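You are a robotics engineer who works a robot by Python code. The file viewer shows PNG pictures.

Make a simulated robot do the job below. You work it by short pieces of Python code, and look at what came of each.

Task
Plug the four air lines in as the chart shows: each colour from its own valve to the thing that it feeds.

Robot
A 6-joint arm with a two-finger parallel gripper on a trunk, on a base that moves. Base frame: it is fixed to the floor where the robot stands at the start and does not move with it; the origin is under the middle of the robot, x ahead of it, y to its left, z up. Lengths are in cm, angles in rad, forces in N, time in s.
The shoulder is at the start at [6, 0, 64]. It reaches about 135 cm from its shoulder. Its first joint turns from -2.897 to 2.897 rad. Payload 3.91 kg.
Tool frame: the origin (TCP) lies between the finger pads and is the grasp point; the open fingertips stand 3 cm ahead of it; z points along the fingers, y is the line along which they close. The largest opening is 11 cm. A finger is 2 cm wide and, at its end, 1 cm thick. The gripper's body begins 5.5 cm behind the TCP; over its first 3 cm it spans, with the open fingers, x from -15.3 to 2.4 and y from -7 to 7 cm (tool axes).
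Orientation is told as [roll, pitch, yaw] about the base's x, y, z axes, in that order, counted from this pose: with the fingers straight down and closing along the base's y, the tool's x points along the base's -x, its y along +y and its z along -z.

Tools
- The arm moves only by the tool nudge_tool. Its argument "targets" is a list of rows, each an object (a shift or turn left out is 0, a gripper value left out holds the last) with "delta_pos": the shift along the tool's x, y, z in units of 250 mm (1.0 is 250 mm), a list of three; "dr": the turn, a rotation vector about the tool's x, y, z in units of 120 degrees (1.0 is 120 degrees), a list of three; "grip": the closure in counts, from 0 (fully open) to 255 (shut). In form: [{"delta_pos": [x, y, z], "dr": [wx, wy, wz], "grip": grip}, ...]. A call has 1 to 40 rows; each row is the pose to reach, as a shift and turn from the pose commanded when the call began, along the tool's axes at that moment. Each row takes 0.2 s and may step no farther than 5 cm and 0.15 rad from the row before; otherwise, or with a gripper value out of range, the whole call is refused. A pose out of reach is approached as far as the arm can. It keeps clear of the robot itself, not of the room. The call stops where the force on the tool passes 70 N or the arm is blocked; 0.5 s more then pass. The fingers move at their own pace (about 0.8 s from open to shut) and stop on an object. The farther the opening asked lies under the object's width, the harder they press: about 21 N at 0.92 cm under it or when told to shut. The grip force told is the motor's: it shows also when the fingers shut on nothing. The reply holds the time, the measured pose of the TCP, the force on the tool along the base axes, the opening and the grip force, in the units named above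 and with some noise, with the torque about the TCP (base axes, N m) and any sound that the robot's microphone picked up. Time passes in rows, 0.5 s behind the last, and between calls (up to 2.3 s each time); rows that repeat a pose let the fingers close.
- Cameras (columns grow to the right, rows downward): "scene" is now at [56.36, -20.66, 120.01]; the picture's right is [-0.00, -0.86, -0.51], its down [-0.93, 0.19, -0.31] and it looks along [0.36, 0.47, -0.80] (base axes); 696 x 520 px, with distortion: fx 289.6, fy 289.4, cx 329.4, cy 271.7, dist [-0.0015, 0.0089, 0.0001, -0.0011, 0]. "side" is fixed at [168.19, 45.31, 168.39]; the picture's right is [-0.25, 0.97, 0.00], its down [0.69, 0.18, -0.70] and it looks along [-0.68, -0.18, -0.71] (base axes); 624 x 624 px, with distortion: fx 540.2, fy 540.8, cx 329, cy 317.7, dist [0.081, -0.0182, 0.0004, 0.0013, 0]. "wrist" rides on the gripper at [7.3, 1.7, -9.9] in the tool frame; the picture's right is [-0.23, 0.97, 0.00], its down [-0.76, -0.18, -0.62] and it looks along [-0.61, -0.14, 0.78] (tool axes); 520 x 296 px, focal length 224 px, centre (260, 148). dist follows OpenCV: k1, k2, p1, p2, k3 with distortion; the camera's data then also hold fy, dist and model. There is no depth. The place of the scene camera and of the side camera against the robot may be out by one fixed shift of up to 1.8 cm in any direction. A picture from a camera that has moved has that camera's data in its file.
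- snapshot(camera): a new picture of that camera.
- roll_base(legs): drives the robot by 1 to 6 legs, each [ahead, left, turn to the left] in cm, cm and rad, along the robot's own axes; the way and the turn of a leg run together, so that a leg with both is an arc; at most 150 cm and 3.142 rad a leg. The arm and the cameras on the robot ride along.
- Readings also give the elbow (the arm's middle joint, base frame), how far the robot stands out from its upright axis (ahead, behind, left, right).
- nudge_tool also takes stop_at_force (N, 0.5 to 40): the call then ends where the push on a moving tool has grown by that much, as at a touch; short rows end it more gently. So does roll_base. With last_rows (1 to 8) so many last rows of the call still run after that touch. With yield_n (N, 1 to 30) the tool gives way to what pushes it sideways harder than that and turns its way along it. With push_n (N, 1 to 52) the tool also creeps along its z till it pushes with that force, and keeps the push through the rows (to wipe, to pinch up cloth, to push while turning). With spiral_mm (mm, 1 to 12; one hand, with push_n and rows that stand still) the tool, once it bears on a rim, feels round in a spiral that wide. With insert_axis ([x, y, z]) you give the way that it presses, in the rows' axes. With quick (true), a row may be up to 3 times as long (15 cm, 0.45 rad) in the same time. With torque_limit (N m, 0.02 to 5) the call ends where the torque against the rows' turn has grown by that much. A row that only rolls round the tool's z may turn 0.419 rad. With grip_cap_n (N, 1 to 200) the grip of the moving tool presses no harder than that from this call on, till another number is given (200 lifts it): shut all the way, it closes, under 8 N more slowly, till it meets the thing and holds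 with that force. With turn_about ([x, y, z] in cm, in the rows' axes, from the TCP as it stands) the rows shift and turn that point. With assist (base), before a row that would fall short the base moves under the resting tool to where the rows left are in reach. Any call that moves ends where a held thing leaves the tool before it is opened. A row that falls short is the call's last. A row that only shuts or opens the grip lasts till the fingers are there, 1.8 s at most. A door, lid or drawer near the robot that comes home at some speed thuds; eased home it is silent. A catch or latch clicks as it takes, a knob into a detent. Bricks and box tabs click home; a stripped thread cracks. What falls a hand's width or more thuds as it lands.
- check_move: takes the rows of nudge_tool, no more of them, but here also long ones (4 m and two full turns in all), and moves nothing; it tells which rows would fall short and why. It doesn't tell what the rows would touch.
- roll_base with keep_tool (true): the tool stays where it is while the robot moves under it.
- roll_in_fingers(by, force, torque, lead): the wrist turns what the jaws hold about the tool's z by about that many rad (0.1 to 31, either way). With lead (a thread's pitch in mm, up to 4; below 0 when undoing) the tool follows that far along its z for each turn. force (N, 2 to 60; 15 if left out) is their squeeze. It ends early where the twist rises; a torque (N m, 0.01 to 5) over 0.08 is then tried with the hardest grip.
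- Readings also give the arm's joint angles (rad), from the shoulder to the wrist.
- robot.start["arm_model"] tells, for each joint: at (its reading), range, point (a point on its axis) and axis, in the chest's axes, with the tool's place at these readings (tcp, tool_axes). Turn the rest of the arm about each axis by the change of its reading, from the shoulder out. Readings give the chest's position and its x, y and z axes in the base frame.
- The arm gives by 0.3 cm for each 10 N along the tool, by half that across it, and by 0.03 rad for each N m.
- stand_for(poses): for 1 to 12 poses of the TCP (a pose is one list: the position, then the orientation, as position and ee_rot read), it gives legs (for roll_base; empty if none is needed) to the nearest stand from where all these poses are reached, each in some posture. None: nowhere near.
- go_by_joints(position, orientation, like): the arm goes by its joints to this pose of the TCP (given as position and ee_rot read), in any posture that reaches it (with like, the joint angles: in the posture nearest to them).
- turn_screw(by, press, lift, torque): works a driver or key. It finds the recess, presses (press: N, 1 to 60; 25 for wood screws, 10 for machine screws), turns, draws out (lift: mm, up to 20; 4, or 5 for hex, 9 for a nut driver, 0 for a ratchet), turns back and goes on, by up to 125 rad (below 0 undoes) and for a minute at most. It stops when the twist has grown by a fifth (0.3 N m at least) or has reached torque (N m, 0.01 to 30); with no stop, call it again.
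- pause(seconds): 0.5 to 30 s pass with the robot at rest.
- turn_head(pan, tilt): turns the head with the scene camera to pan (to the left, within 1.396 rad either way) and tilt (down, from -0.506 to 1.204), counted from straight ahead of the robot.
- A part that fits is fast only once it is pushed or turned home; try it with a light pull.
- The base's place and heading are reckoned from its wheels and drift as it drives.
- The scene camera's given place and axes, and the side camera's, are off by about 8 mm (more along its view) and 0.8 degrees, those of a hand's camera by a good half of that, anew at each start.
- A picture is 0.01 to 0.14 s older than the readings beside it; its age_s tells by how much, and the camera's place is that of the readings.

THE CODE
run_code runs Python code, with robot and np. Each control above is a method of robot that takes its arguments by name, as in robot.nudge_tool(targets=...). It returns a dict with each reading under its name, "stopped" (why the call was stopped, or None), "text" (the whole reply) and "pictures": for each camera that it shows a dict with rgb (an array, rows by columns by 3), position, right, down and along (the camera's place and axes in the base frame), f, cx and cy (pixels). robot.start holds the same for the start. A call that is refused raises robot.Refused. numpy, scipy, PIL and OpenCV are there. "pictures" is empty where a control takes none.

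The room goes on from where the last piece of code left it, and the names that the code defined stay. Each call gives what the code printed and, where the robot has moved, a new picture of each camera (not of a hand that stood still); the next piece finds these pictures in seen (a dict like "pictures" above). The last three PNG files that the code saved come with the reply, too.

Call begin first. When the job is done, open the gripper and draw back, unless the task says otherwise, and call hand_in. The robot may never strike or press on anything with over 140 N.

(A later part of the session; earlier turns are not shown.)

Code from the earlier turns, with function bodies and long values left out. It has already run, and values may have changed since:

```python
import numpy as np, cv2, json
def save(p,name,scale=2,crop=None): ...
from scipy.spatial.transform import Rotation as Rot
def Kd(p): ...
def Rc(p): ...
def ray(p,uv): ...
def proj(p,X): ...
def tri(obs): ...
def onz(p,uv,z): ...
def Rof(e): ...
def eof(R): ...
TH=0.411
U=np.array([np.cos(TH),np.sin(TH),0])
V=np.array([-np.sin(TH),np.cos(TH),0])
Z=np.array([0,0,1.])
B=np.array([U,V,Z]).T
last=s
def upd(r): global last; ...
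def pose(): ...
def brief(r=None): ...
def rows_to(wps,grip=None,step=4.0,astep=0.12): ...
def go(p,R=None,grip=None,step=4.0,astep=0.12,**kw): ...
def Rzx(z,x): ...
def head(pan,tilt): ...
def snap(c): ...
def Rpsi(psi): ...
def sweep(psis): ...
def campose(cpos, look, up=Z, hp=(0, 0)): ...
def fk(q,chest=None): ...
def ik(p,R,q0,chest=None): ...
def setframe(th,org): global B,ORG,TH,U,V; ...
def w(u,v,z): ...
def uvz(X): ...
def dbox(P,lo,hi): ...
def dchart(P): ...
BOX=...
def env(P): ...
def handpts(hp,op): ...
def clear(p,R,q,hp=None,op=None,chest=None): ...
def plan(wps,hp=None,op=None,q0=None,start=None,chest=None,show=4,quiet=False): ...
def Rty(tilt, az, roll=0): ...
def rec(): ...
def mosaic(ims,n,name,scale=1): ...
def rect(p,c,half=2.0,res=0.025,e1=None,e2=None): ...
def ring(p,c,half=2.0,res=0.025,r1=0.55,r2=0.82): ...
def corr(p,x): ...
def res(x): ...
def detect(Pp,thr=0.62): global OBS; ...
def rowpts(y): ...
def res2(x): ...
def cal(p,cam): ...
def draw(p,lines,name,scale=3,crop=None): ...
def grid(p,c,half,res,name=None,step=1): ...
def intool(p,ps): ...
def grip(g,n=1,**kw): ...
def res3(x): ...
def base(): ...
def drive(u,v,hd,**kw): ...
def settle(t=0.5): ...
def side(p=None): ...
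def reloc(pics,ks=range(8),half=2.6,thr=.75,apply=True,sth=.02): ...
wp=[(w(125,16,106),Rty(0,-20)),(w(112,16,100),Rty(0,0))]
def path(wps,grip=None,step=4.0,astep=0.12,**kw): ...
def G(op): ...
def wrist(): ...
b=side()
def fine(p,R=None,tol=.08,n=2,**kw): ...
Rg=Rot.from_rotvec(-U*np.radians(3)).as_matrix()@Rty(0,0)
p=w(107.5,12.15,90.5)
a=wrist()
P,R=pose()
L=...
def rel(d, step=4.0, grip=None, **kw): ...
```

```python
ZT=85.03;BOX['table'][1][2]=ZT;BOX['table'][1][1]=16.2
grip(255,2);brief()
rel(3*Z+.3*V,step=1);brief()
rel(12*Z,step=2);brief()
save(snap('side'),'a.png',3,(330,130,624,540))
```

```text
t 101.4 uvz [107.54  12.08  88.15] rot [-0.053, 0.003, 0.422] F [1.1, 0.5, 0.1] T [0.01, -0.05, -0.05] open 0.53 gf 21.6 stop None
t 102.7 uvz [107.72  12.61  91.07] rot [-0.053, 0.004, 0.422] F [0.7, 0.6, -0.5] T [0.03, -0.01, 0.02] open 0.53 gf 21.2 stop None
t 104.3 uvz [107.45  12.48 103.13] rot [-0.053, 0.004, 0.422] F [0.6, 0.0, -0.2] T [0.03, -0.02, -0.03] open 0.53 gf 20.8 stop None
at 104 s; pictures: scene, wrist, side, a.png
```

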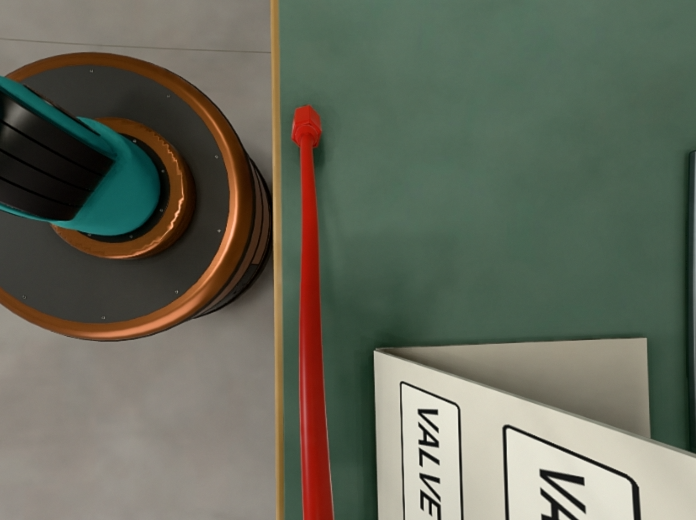

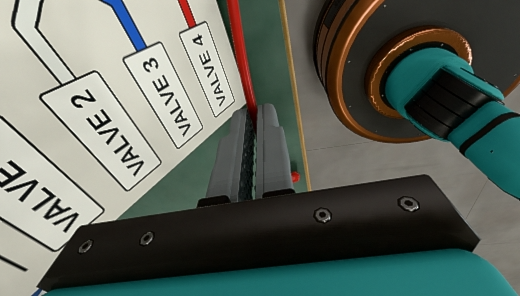

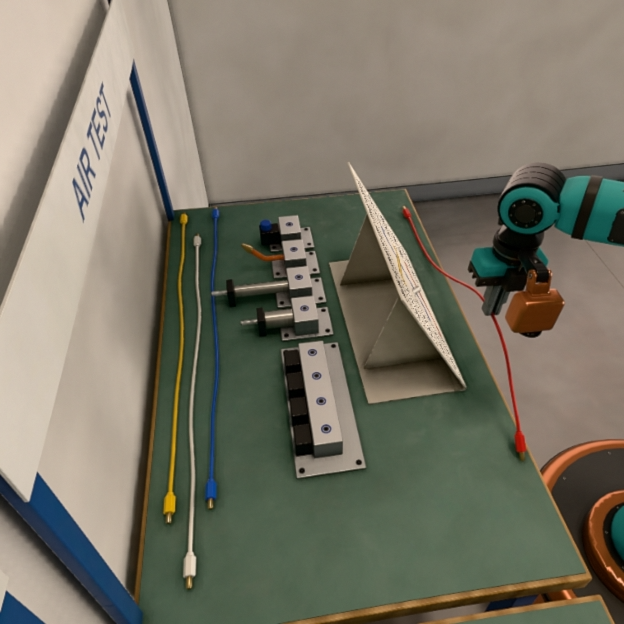

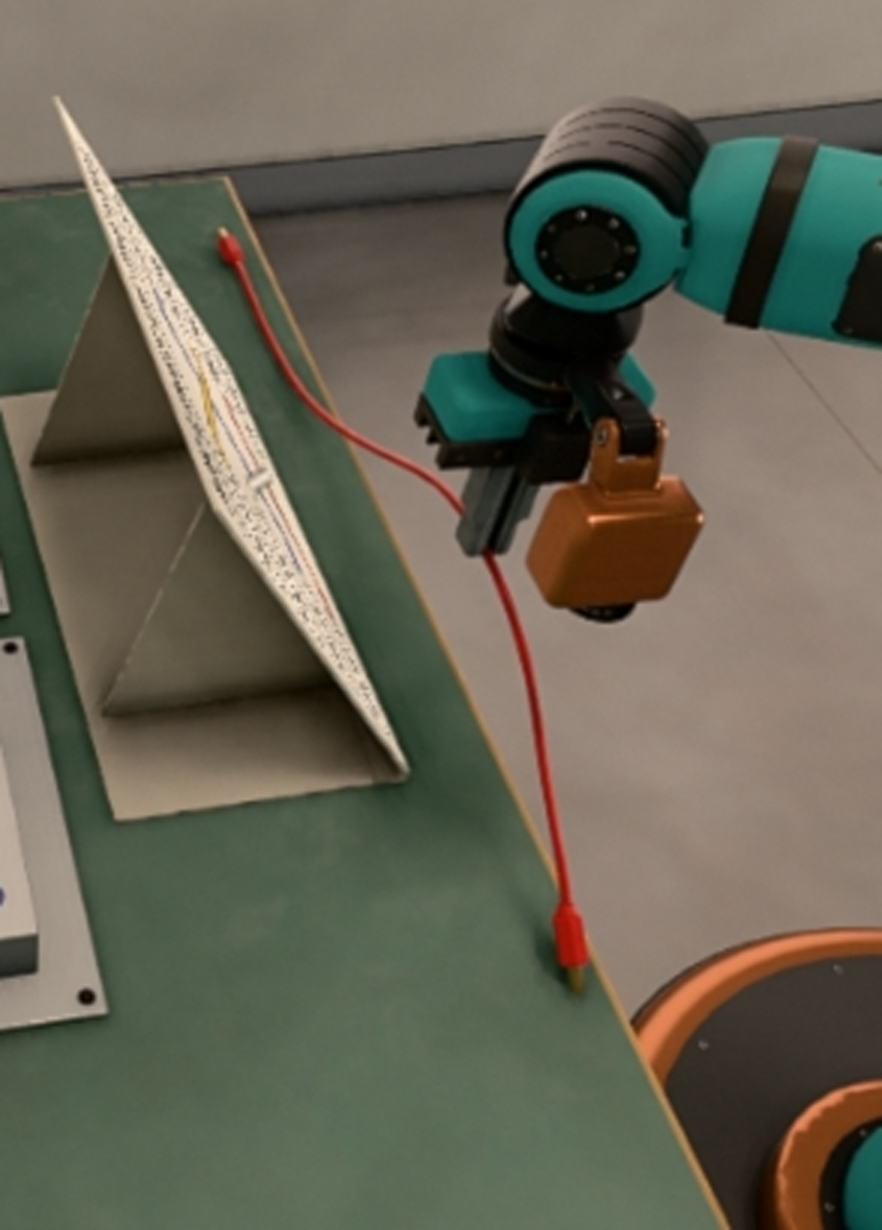

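```python
def Rx_(deg,R): return Rot.from_rotvec(U*np.radians(deg)).as_matrix()@R
def Rv_(deg,R): return Rot.from_rotvec(V*np.radians(deg)).as_matrix()@R
def Rz_(deg,R): return Rot.from_rotvec(Z*np.radians(deg)).as_matrix()@R
Rh=Rx_(-80,Rty(0,0))
wp=[(w(105,13,118),Rx_(-20,Rty(0,0))),(w(105,13,147),Rh)]
o=plan(wp);o=plan([(w(140,12,147),Rh),(w(140,-32,147),Rh),(w(105,-34,147),Rh)],q0=o['q'],start=o['end'])
path(wp,step=2.5);settle(2);brief()
save(snap('side'),'a.png',2)
```

```text
plan: lim 0.45 err 0.00 jump 0.09 [('fing-chart', 10.2), ('body-chart', 10.8), ('head-chart', 11.5), ('fing-table', 17.5)] q [ 1.09 -0.31  0.    1.42  1.16  1.21 -2.55]
 plan: lim 0.48 err 0.01 jump 0.25 [('fing-sign', 12.9), ('fing-wall', 13.4), ('upper-table', 15.3), ('head-sign', 16.2)] q [ 0.46  0.36  0.    0.65  0.58  0.84 -2.06]
t 110.7 uvz [105.14  13.2  146.96] rot [-1.395, -0.004, 0.421] F [0.5, 0.0, -1.0] T [0.01, 0.02, 0.0] open 0.53 gf 21.3 stop None
at 111 s; pictures: scene, wrist, side, a.png
```

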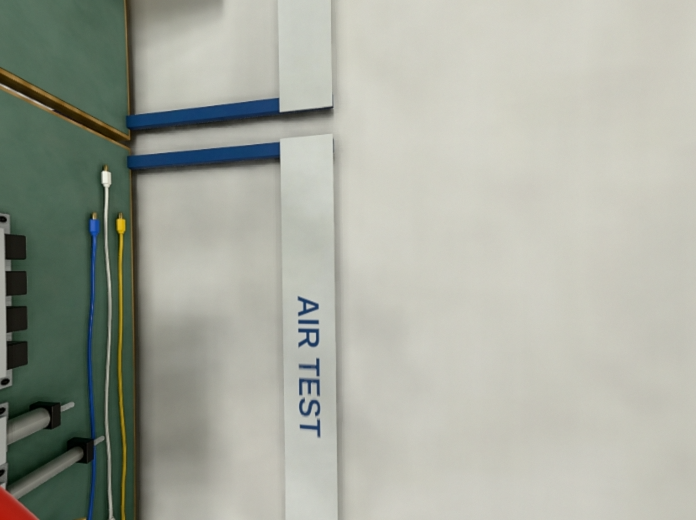

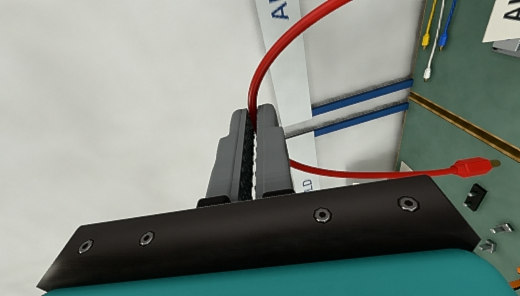

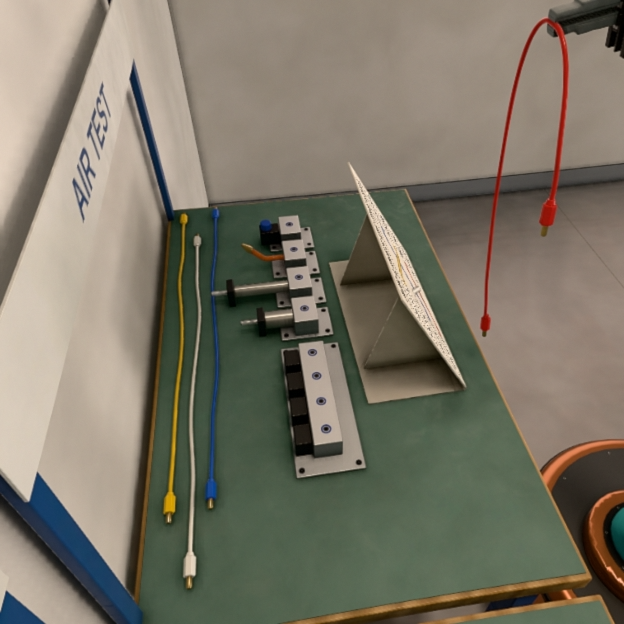

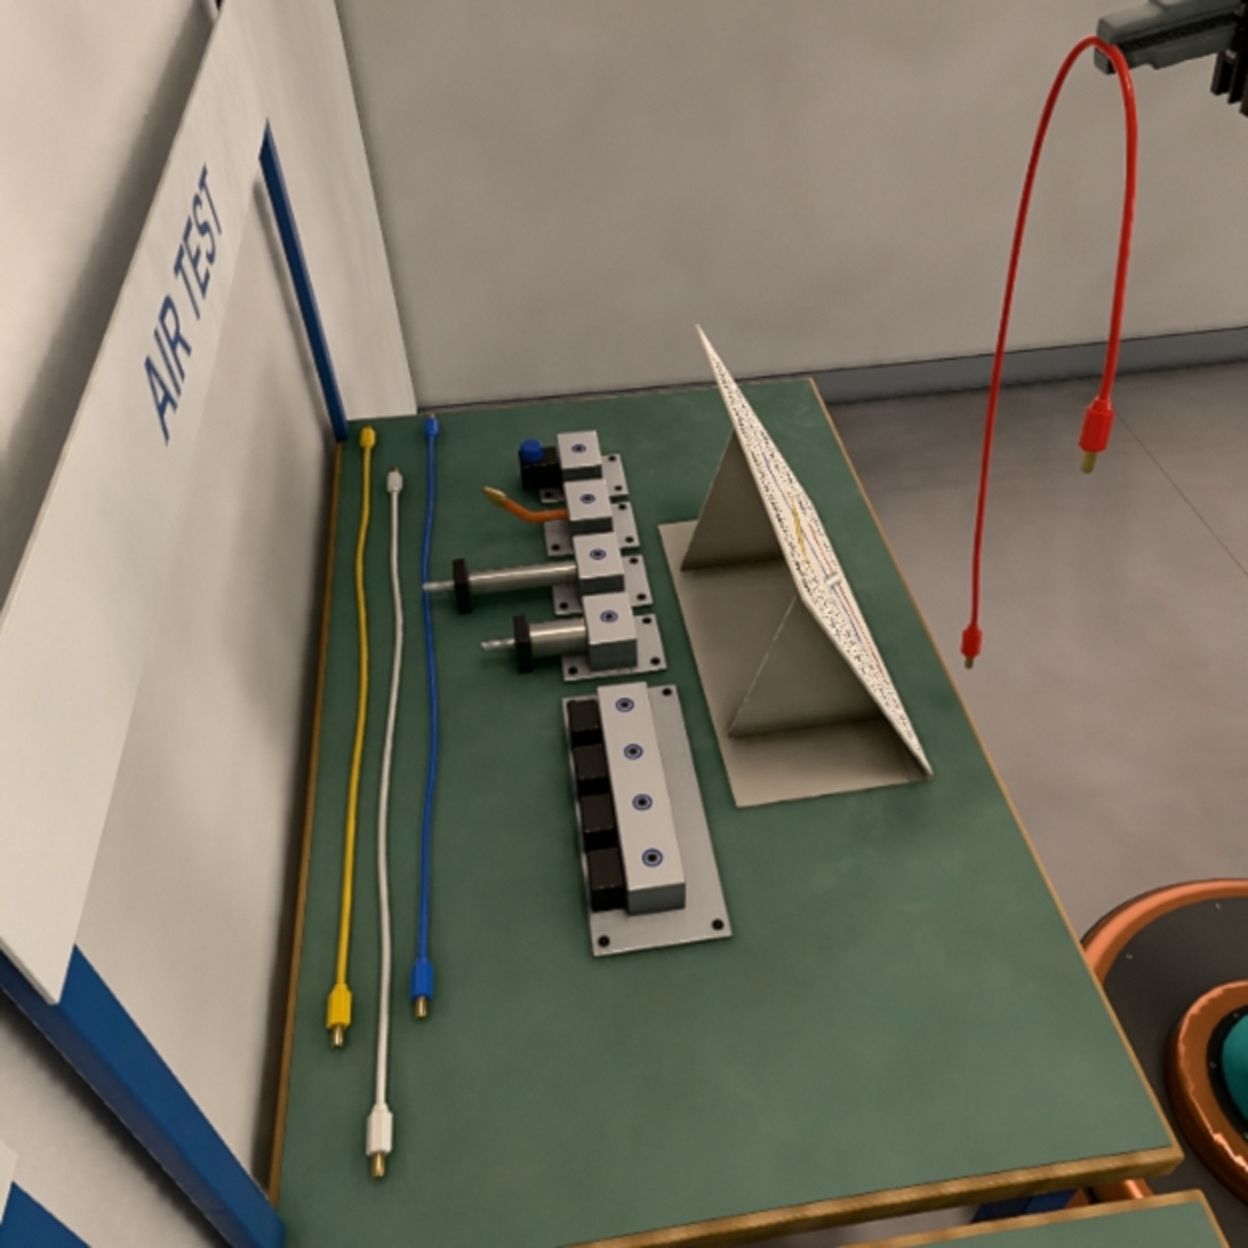

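```python
def onv(p,uv,v):
    o,d=ray(p,uv);o=uvz(o);d=d@B;return o+d*(v-o[1])/d[1]
b=side()
for n,uv in(('tail',(969,667)),('short',(1088,471)),('top',(1098,41))):
    print(n,onv(b,(np.array(uv)+.5)/2-.5,11.2).round(1))
path([(w(141,13,147),Rh)],step=2);path([(w(141,-31,147),Rh)],step=2);settle(2);brief()
```

```text
tail [112.3  11.2  98.7]
short [119.4  11.2 125. ]
top [106.4  11.2 146.2]
t 124.7 uvz [141.14 -31.1  147.13] rot [-1.397, -0.004, 0.425] F [0.3, 0.0, -0.5] T [0.01, 0.01, 0.02] open 0.53 gf 20.6 stop None
at 125 s; pictures: scene, wrist, side
```

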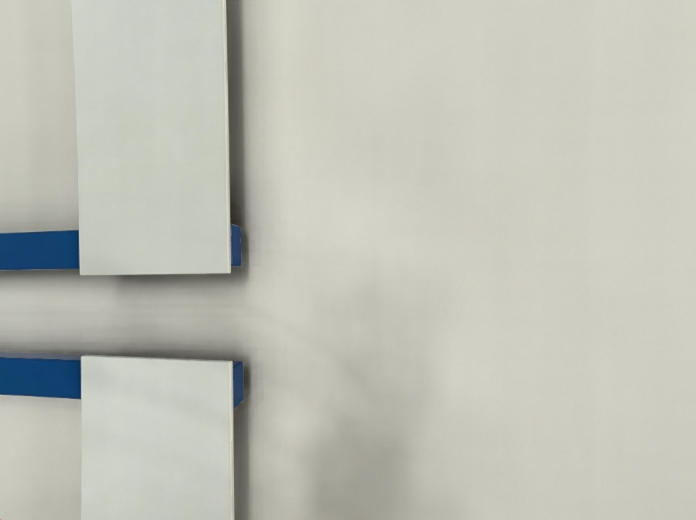

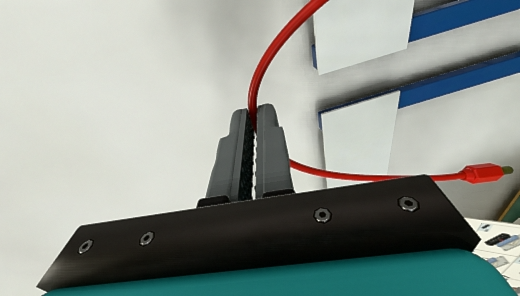

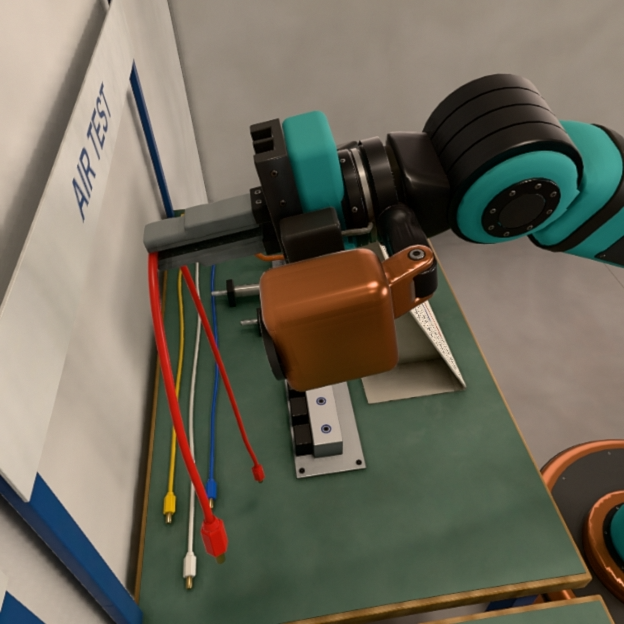

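```python
wp=[(w(105,-32,147.5),Rh)];plan(wp);path(wp,step=2);brief()
def slide(du,dv=0,**kw):
    (bu,bv),h=base();c,s_=np.cos(h),np.sin(h)
    r=upd(robot.roll_base(legs=[[float(c*du+s_*dv),float(-s_*du+c*dv),0]],**kw));print('base',base()[0].round(1),np.degrees(base()[1]).round(1),r['stopped']);return r
slide(-33,0,stop_at_force=20);settle(2);brief()
```

```text
plan: lim 0.67 err 0.00 jump 0.08 [('fing-sign', 14.8), ('fing-wall', 15.4), ('upper-table', 16.5), ('head-sign', 18.2)] q [ 0.48  0.32  0.    0.7   0.6   0.83 -2.08]
t 132.0 uvz [104.97 -32.16 147.36] rot [-1.392, 0.001, 0.416] F [0.6, -0.7, -1.4] T [0.03, 0.02, -0.02] open 0.53 gf 20.5 stop None
base [99.5 55.2] -88.1 None
t 141.4 uvz [ 71.54 -31.99 147.35] rot [-1.393, 0.002, 0.414] F [-0.1, 0.0, -0.8] T [0.01, 0.0, 0.03] open 0.53 gf 21.2 stop None
at 141 s; pictures: scene, wrist, side
```

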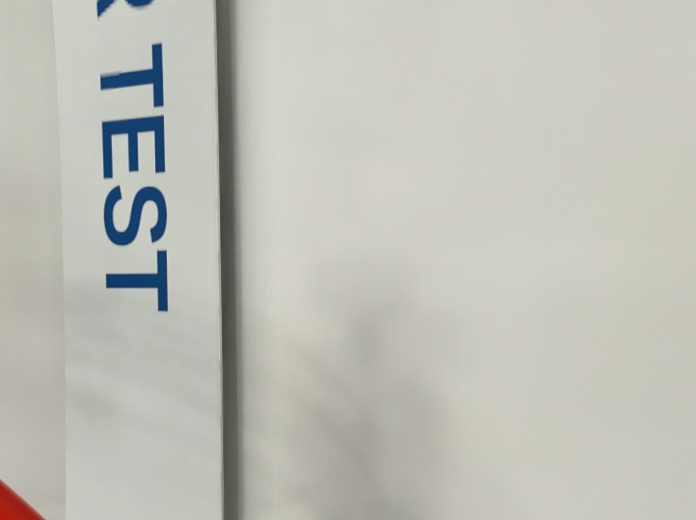

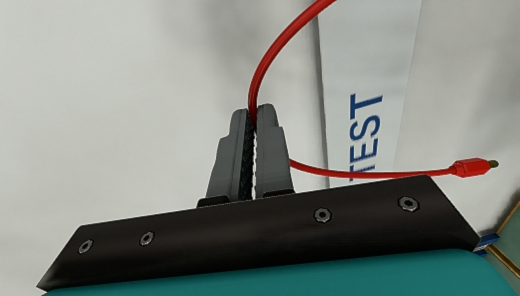

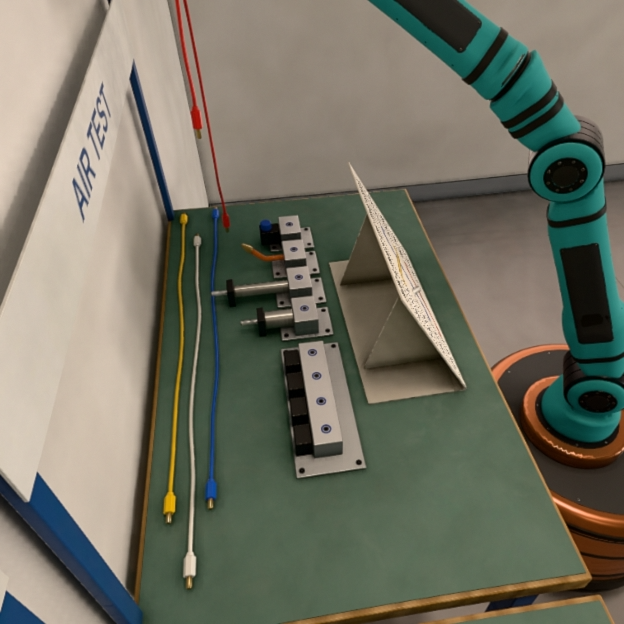

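```python
def chest_at(u,v,hd):
    h=np.radians(hd)+TH;R=Rot.from_rotvec([0,0,h]).as_matrix();return (w(u,v,0)+R@np.array([6.05,0,63.95]),R)
def Rl(tilt,pitch): return Rv_(-pitch,Rx_(-tilt,Rty(0,0)))
print(Rl(0,35)[:,2]@B)
A1=[(w(66,-31,141),Rh),(w(64,-31,137),Rh),(w(76,-31.5,129),Rh)]
A2=[(w(88,-32.5,122),Rl(45,15)),(w(100,-33,113),Rl(20,30)),(w(108,-33,108),Rl(12,35))]
A3=[(w(116,-32,102),Rl(0,35)),(w(114,-32,95),Rl(0,22)),(w(111,-32,89),Rl(0,0))]
o=plan(A1);ch=chest_at(125,53,-88)
q=ik(*o['end'],o['q'],ch)[0];o=plan(A2,q0=q,start=o['end'],chest=ch);ch=chest_at(150,52,-88)
q=ik(*o['end'],o['q'],ch)[0];o=plan(A3,q0=q,start=o['end'],chest=ch,show=7)
```

```text
[ 5.73576436e-01 -1.12359913e-17 -8.19152044e-01]
 plan: lim 0.48 err 0.00 jump 0.09 [('fore-chart', 10.8), ('fing-sign', 11.9), ('body-chart', 14.8), ('fing-wall', 15.7)] q [ 0.41  0.11  0.    1.36  0.94  0.47 -2.52]
 plan: lim 0.39 err 0.00 jump 0.13 [('fore-chart', 4.9), ('body-sign', 9.1), ('head-sign', 10.6), ('fing-sign', 11.2)] q [ 0.4   0.39  0.    1.14  0.64  1.61 -1.84]
 plan: lim 0.09 err 0.00 jump 0.09 [('fore-chart', -0.2), ('fing-table', 1.0), ('head-valves', 3.9), ('body-valves', 4.7), ('head-table', 5.2), ('upper-table', 5.6), ('fing-valves', 6.2)] q [ 0.5   0.5   0.    1.23 -0.    1.41 -2.04]
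at 141 s; pictures: none, as the robot has not moved
```

```python
A2=[(w(88,-32.5,122),Rl(45,15)),(w(100,-33,114),Rl(20,28)),(w(112,-32,108),Rl(10,30))]
o=plan(A1,quiet=True);ch=chest_at(127,53,-88)
q=ik(*o['end'],o['q'],ch)[0];o2=plan(A2,q0=q,start=o['end'],chest=ch)
for bu in(150,155,160):
  for A3 in([(w(119,-32,103),Rl(0,30)),(w(117,-32,95),Rl(0,15)),(w(114,-32,89),Rl(0,0))],):
    ch=chest_at(bu,53,-88);q=ik(*o2['end'],o2['q'],ch)[0];o=plan(A3,q0=q,start=o2['end'],chest=ch,show=6)
```

```text
plan: lim 0.39 err 0.00 jump 0.12 [('fore-chart', 6.0), ('body-sign', 8.9), ('head-sign', 10.5), ('fing-sign', 11.2)] q [ 0.36  0.36  0.    1.15  0.55  1.61 -1.82]
 plan: lim 0.14 err 0.00 jump 0.09 [('fing-table', 1.0), ('fore-chart', 2.8), ('head-valves', 3.9), ('body-valves', 4.7), ('head-table', 5.2), ('fing-valves', 6.2)] q [ 0.46  0.5   0.    1.24 -0.    1.4  -2.  ]
 plan: lim 0.08 err 0.00 jump 0.09 [('fing-table', 1.0), ('fore-chart', 2.3), ('head-valves', 3.9), ('body-valves', 4.7), ('head-table', 5.2), ('upper-table', 5.5)] q [ 0.52  0.54  0.    1.17 -0.    1.43 -2.05]
 plan: lim -0.01 err 0.02 jump 0.13 [('fing-table', 1.0), ('fore-chart', 1.6), ('upper-table', 2.4), ('head-valves', 3.9), ('body-valves', 4.7), ('head-table', 5.2)] q [ 0.56  0.59  0.    1.09 -0.    1.46 -2.1 ]
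at 141 s; pictures: none, as the robot has not moved
```

```python
path(A1,step=1.5);brief();im1=snap('side')['rgb']
slide(27,-1,keep_tool=True);brief()
plan(A2);path(A2,step=1.5,astep=.08);brief()
save(np.hstack([im1,snap('side')['rgb']]),'a.png',1.25)
```

```text
t 148.2 uvz [ 75.72 -31.53 128.91] rot [-1.394, 0.0, 0.426] F [0.1, -0.5, -0.6] T [-0.05, 0.03, 0.0] open 0.53 gf 20.9 stop None
base [126.1  54.1] -88.1 None
t 154.1 uvz [ 74.61 -31.71 128.95] rot [-1.393, 0.0, 0.426] F [-0.3, 0.0, 0.2] T [0.04, -0.01, 0.02] open 0.53 gf 20.6 stop None
 plan: lim 0.39 err 0.00 jump 0.12 [('fore-chart', 5.9), ('body-sign', 8.9), ('head-sign', 10.5), ('fing-sign', 11.2)] q [ 0.34  0.37  0.    1.13  0.55  1.6  -1.8 ]
t 160.8 uvz [112.06 -31.84 107.89] rot [-0.176, -0.523, 0.421] F [-0.5, -0.5, -0.2] T [-0.01, 0.02, 0.0] open 0.53 gf 21.4 stop None
at 161 s; pictures: scene, wrist, side, a.png
```

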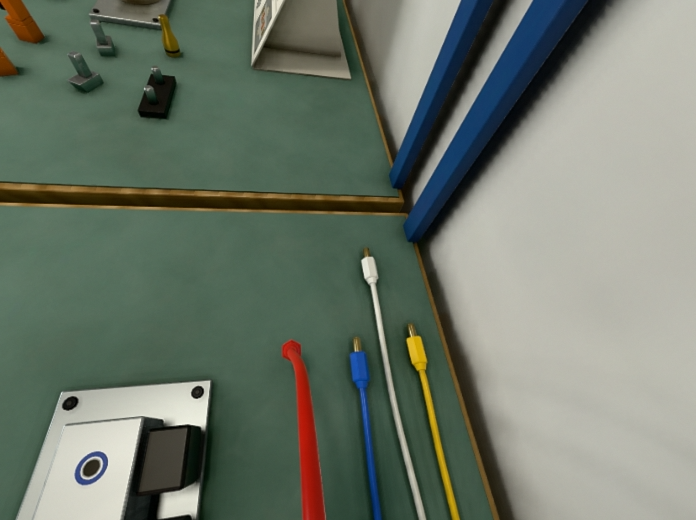

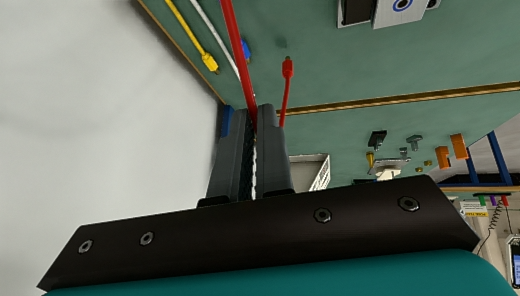

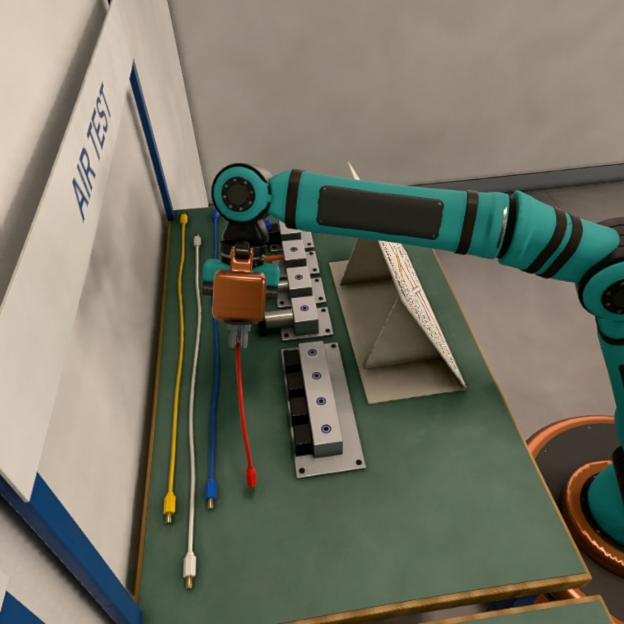

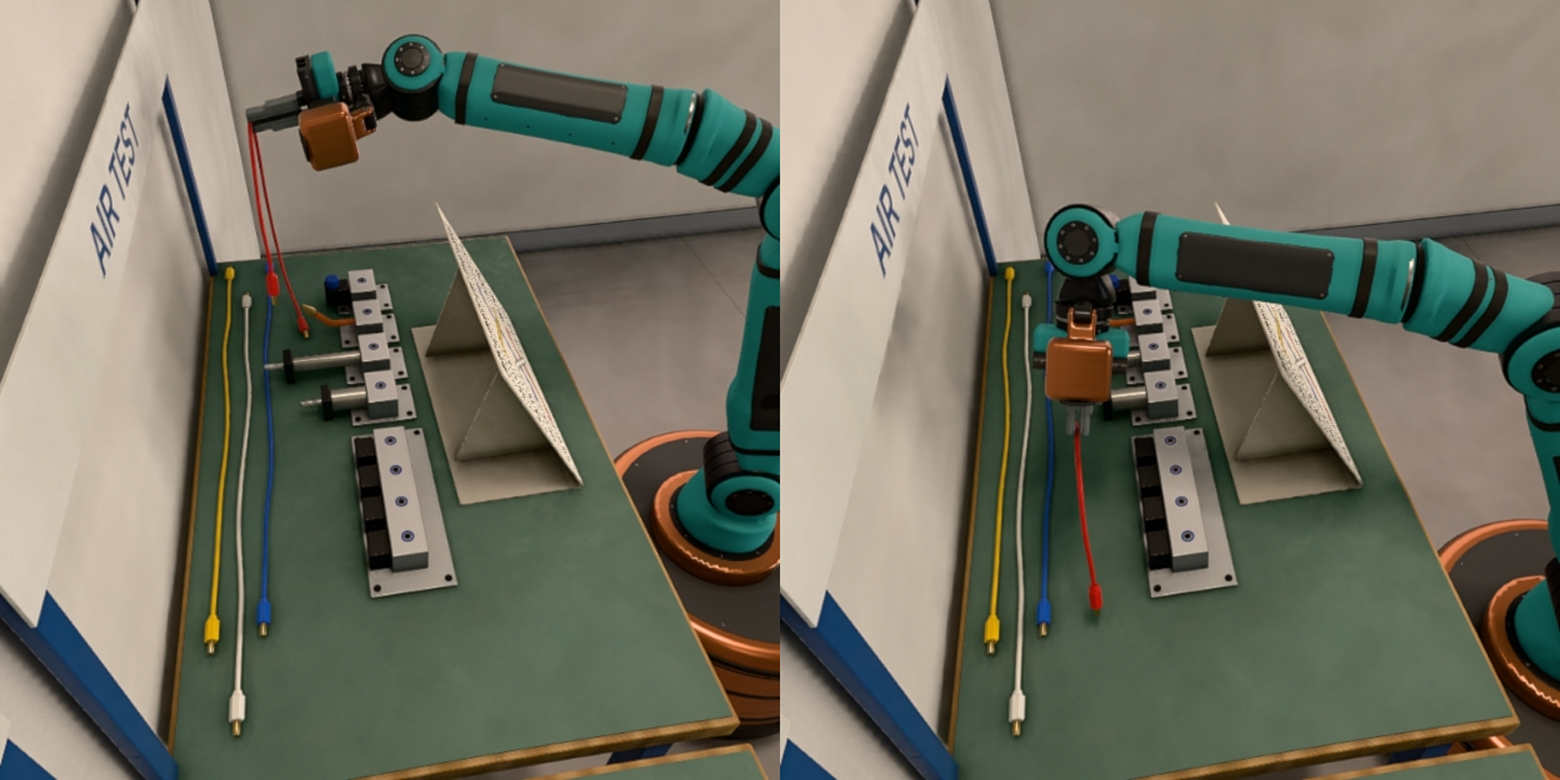

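```python
X,r=tri([(cal(seen['wrist'],'wrist'),(287,67)),(cal(seen['scene'],'scene'),(291,349)),(side(seen['side']),(252,477))]);print(uvz(X).round(1),r)
slide(21,-1,keep_tool=True);brief()
save(snap('side'),'a.png',4,(140,160,380,520))
```

```text
[127.9 -32.1  89.5] [0.46842939979294235, 0.4822808590141669, 0.9482317819870764]
base [146.2  53.4] -88.0 None
t 168.0 uvz [111.68 -31.76 108.15] rot [-0.176, -0.523, 0.421] F [0.6, 0.1, -0.3] T [-0.02, 0.02, 0.01] open 0.53 gf 20.9 stop None
at 168 s; pictures: scene, wrist, side, a.png
```

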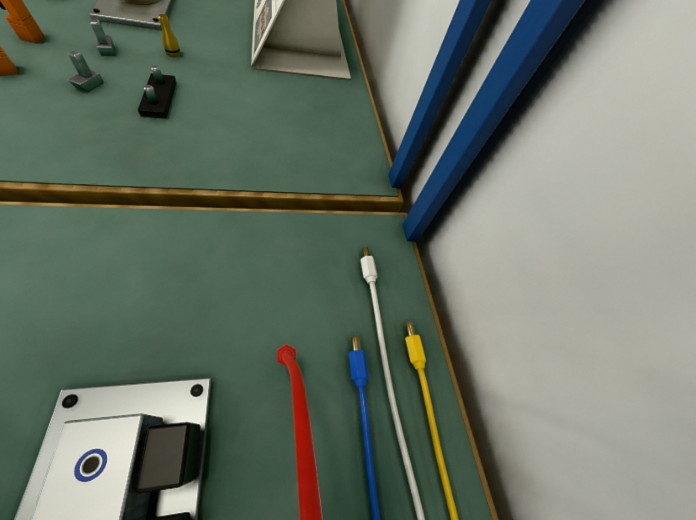

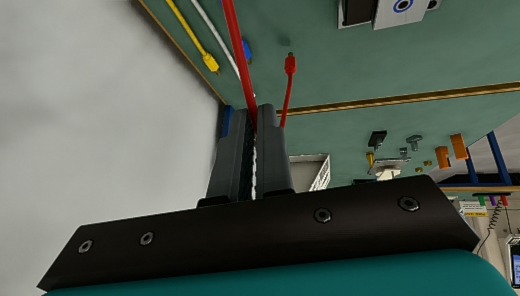

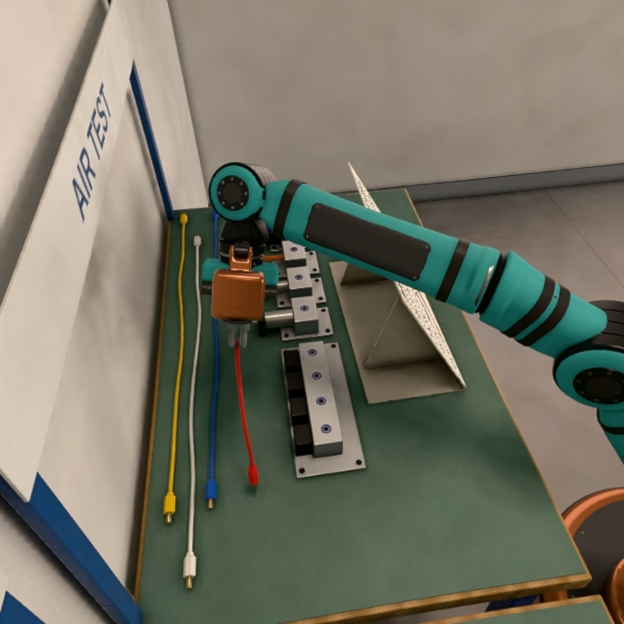

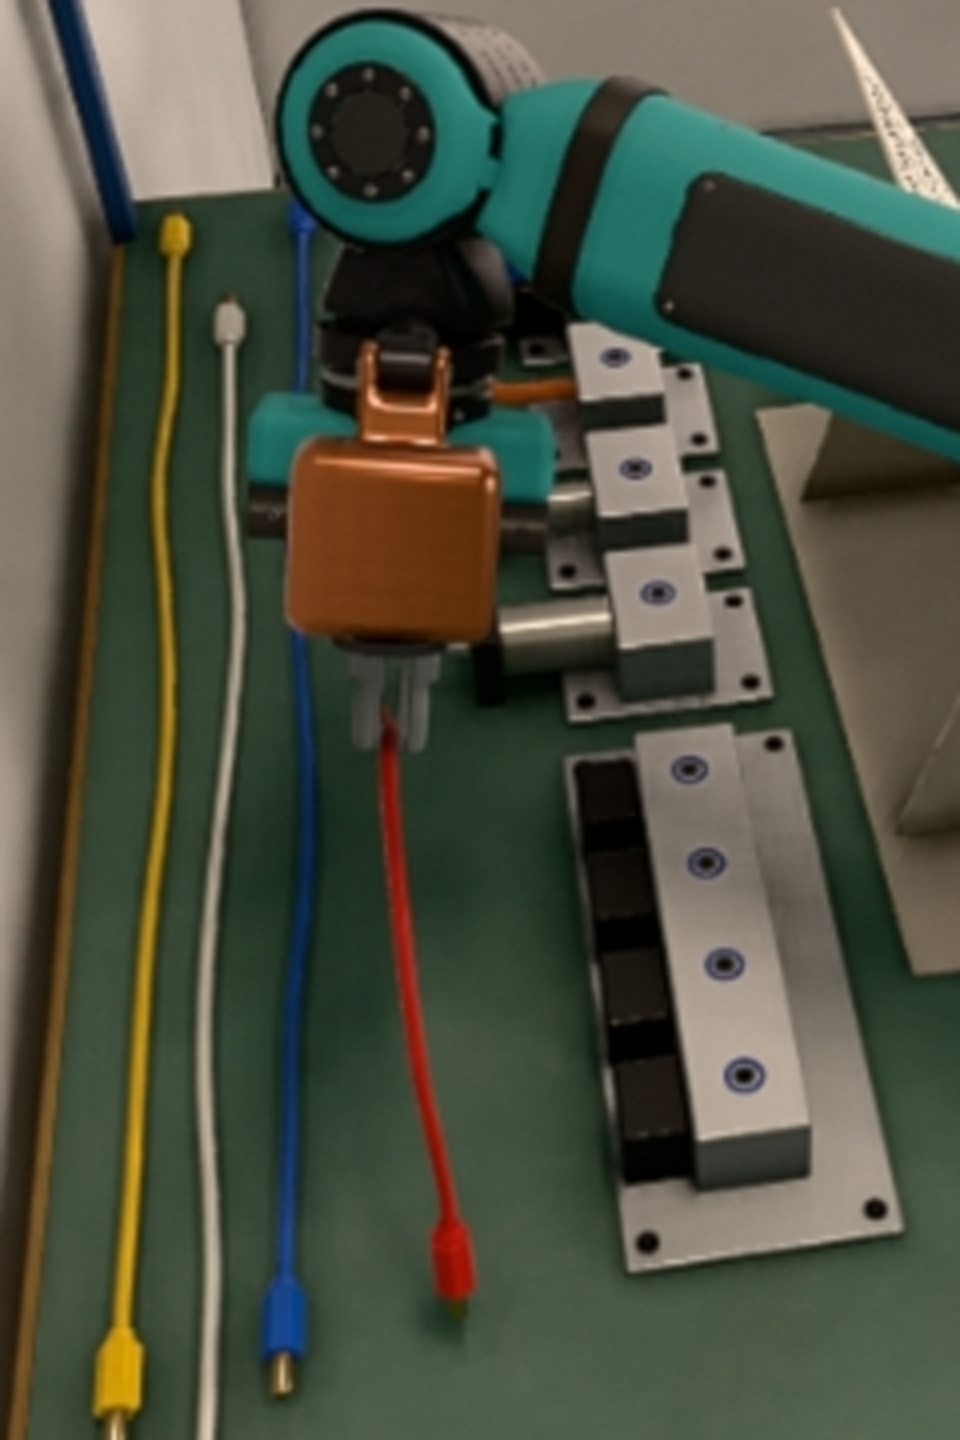

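```python
wp=[(w(119.5,-31.5,108),Rl(5,30)),(w(119,-31.5,102),Rl(0,28)),(w(117,-31.5,97),Rl(0,18))]
plan(wp+[(w(113,-31.5,89),Rl(0,0))],show=6)
path(wp,step=1,astep=.05,stop_at_force=4);brief()
save(snap('side'),'a.png',4,(140,200,380,560))
```

```text
plan: lim 0.19 err 0.00 jump 0.08 [('fing-table', 1.0), ('fore-chart', 3.1), ('head-valves', 3.4), ('body-valves', 4.5), ('head-table', 5.2), ('fing-valves', 5.7)] q [ 0.44  0.47  0.    1.28 -0.    1.39 -1.97]
t 176.3 uvz [116.98 -31.51  96.9 ] rot [-0.004, -0.314, 0.427] F [-0.4, 0.7, 0.5] T [0.03, -0.01, -0.02] open 0.53 gf 21.1 stop None
at 176 s; pictures: scene, wrist, side, a.png
```

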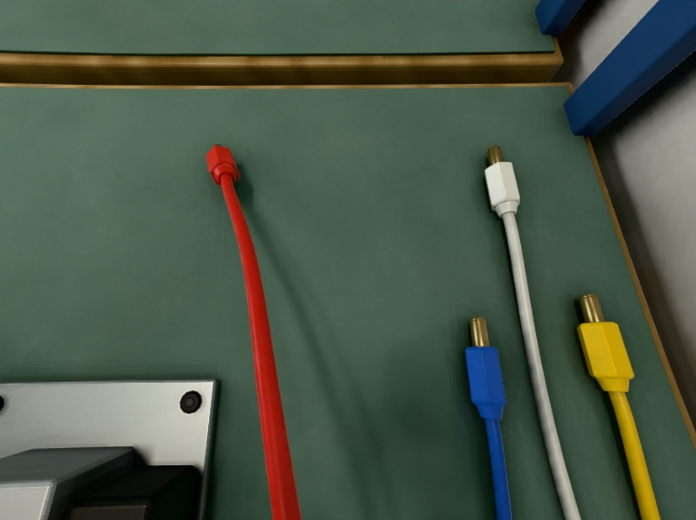

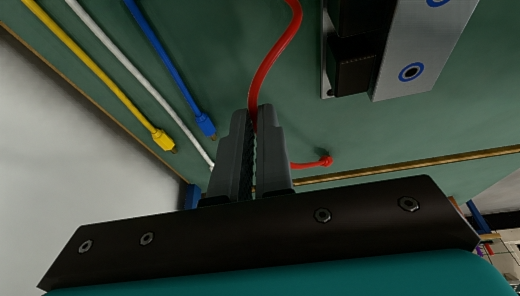

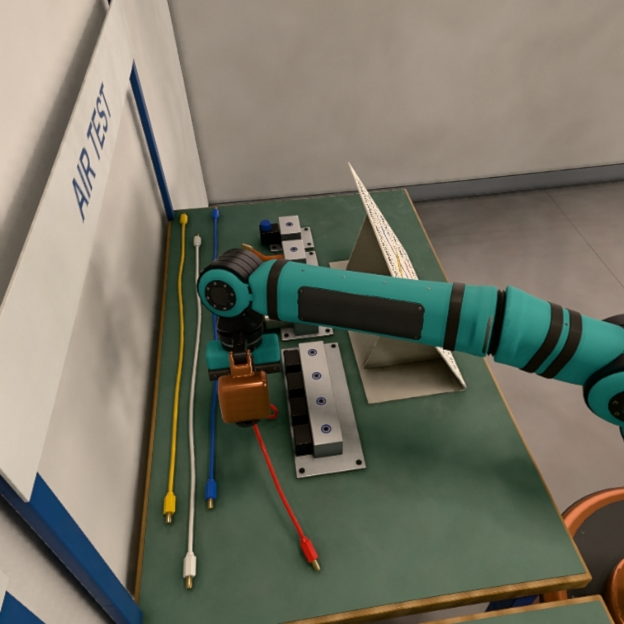

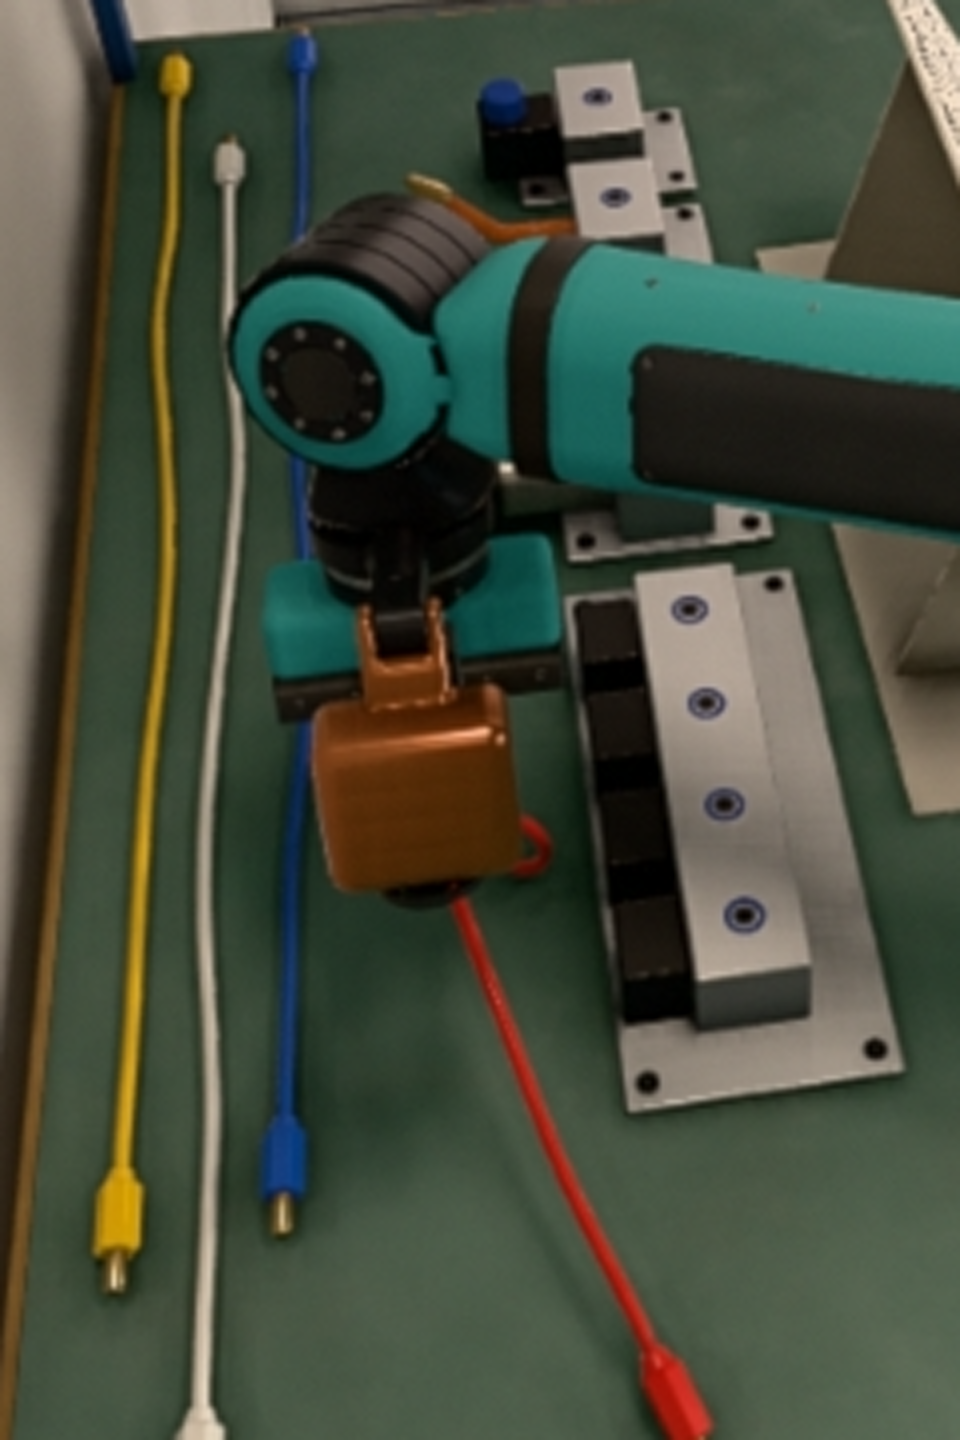

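```python
wp=[(w(117,-32,92),Rl(0,8)),(w(117,-32,89),Rl(0,0))];plan(wp)
path(wp,step=1,astep=.05,stop_at_force=4);brief()
grip(G(3),2);rel(12*Z,step=3);brief()
x=(w(100,-28,119),Rl(15,0));plan([x]);go(*x);settle(1)
a=wrist();c=cal(snap('scene'),'scene');save(snap('side'),'a.png',3,(140,180,380,620))
```

```text
plan: lim 0.43 err 0.00 jump 0.08 [('fing-table', 1.0), ('fore-chart', 3.9), ('head-valves', 4.3), ('body-valves', 4.7)] q [ 0.39  0.45  0.    1.31 -0.    1.38 -1.93]
t 180.1 uvz [117.13 -32.15  89.  ] rot [0.003, -0.001, 0.423] F [1.6, 0.4, 0.7] T [-0.03, 0.03, -0.04] open 0.53 gf 21.3 stop None
t 182.2 uvz [116.83 -32.14 100.87] rot [0.005, -0.003, 0.423] F [0.1, -0.9, 0.5] T [-0.01, 0.02, 0.0] open 3.05 gf 0.0 stop None
 plan: lim 0.20 err 0.00 jump 0.11 [('upper-table', 7.5), ('fore-chart', 8.0), ('fore-sign', 9.3), ('body-sign', 9.8)] q [ 0.62  0.59  0.    0.52  0.15  1.8  -2.11]
at 185 s; pictures: scene, wrist, side, a.png
```

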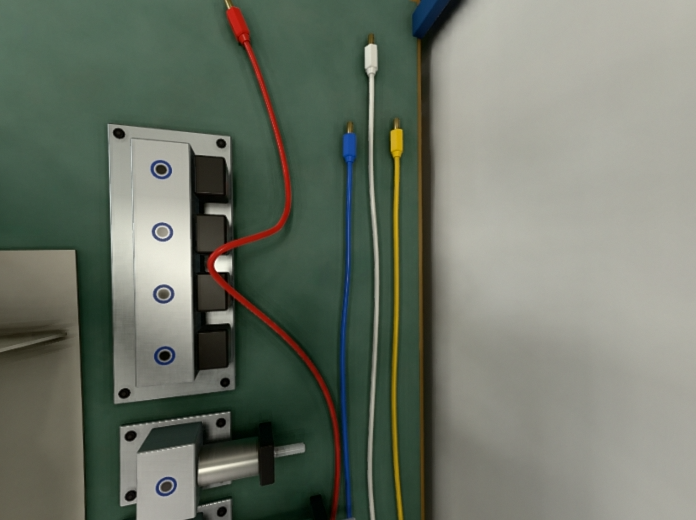

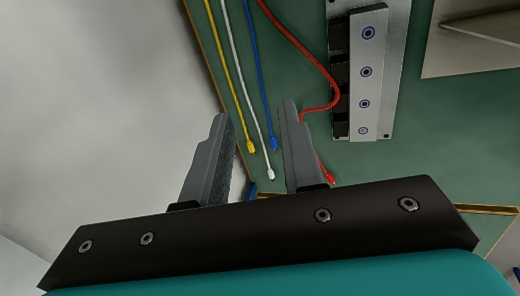

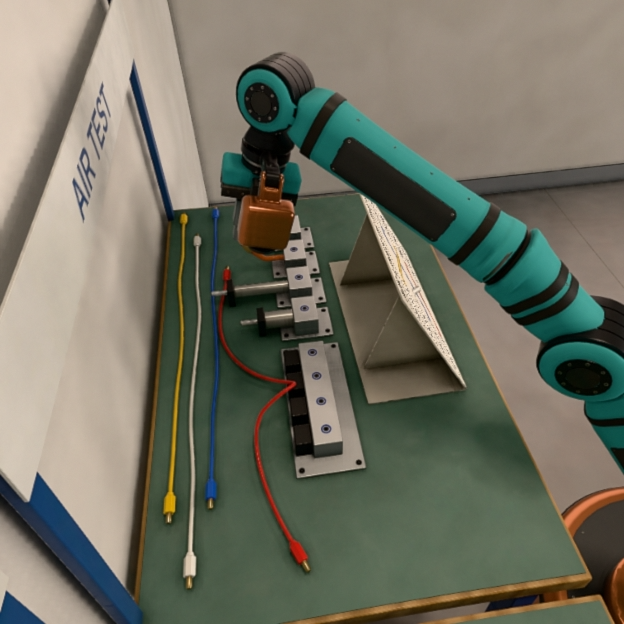

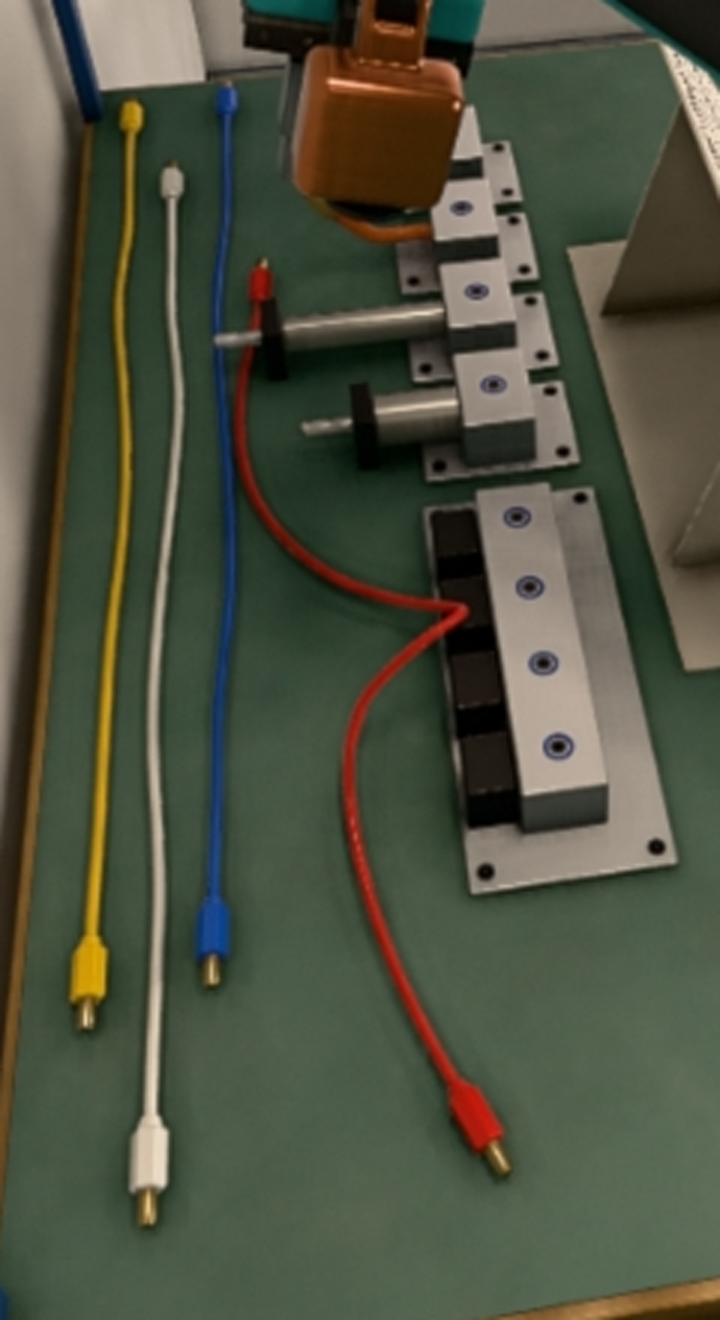

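```python
reloc([cal(snap('scene'),'scene'),wrist()],half=2.9)
c=cal(snap('scene'),'scene');a=wrist()
mosaic([grid(c,w(134,-37,85.85),13,.035)],1,'a.png')
print(base())
```

```text
port 3 [-0.23 -1.2 ] 0.93 0.21
  port 4 [-0.28 -1.12] 0.94 0.17
  port 5 [-0.28 -1.07] 0.93 0.16
  port 6 [-0.28 -1.05] 0.95 0.16
  port 7 [-0.23 -1.  ] 0.94 0.17
  port 4 [-0.35 -1.15] 0.9 0.2
  port 5 [-0.35 -1.12] 0.87 0.21
  port 6 [-0.35 -1.1 ] 0.79 0.24
  port 7 [-0.33 -1.07] 0.85 0.27
  shift [-0.287 -1.093  0.005]
(array([146.86281265,  54.25275222]), np.float64(-1.541702982227949))
at 185 s; pictures: a.png
```

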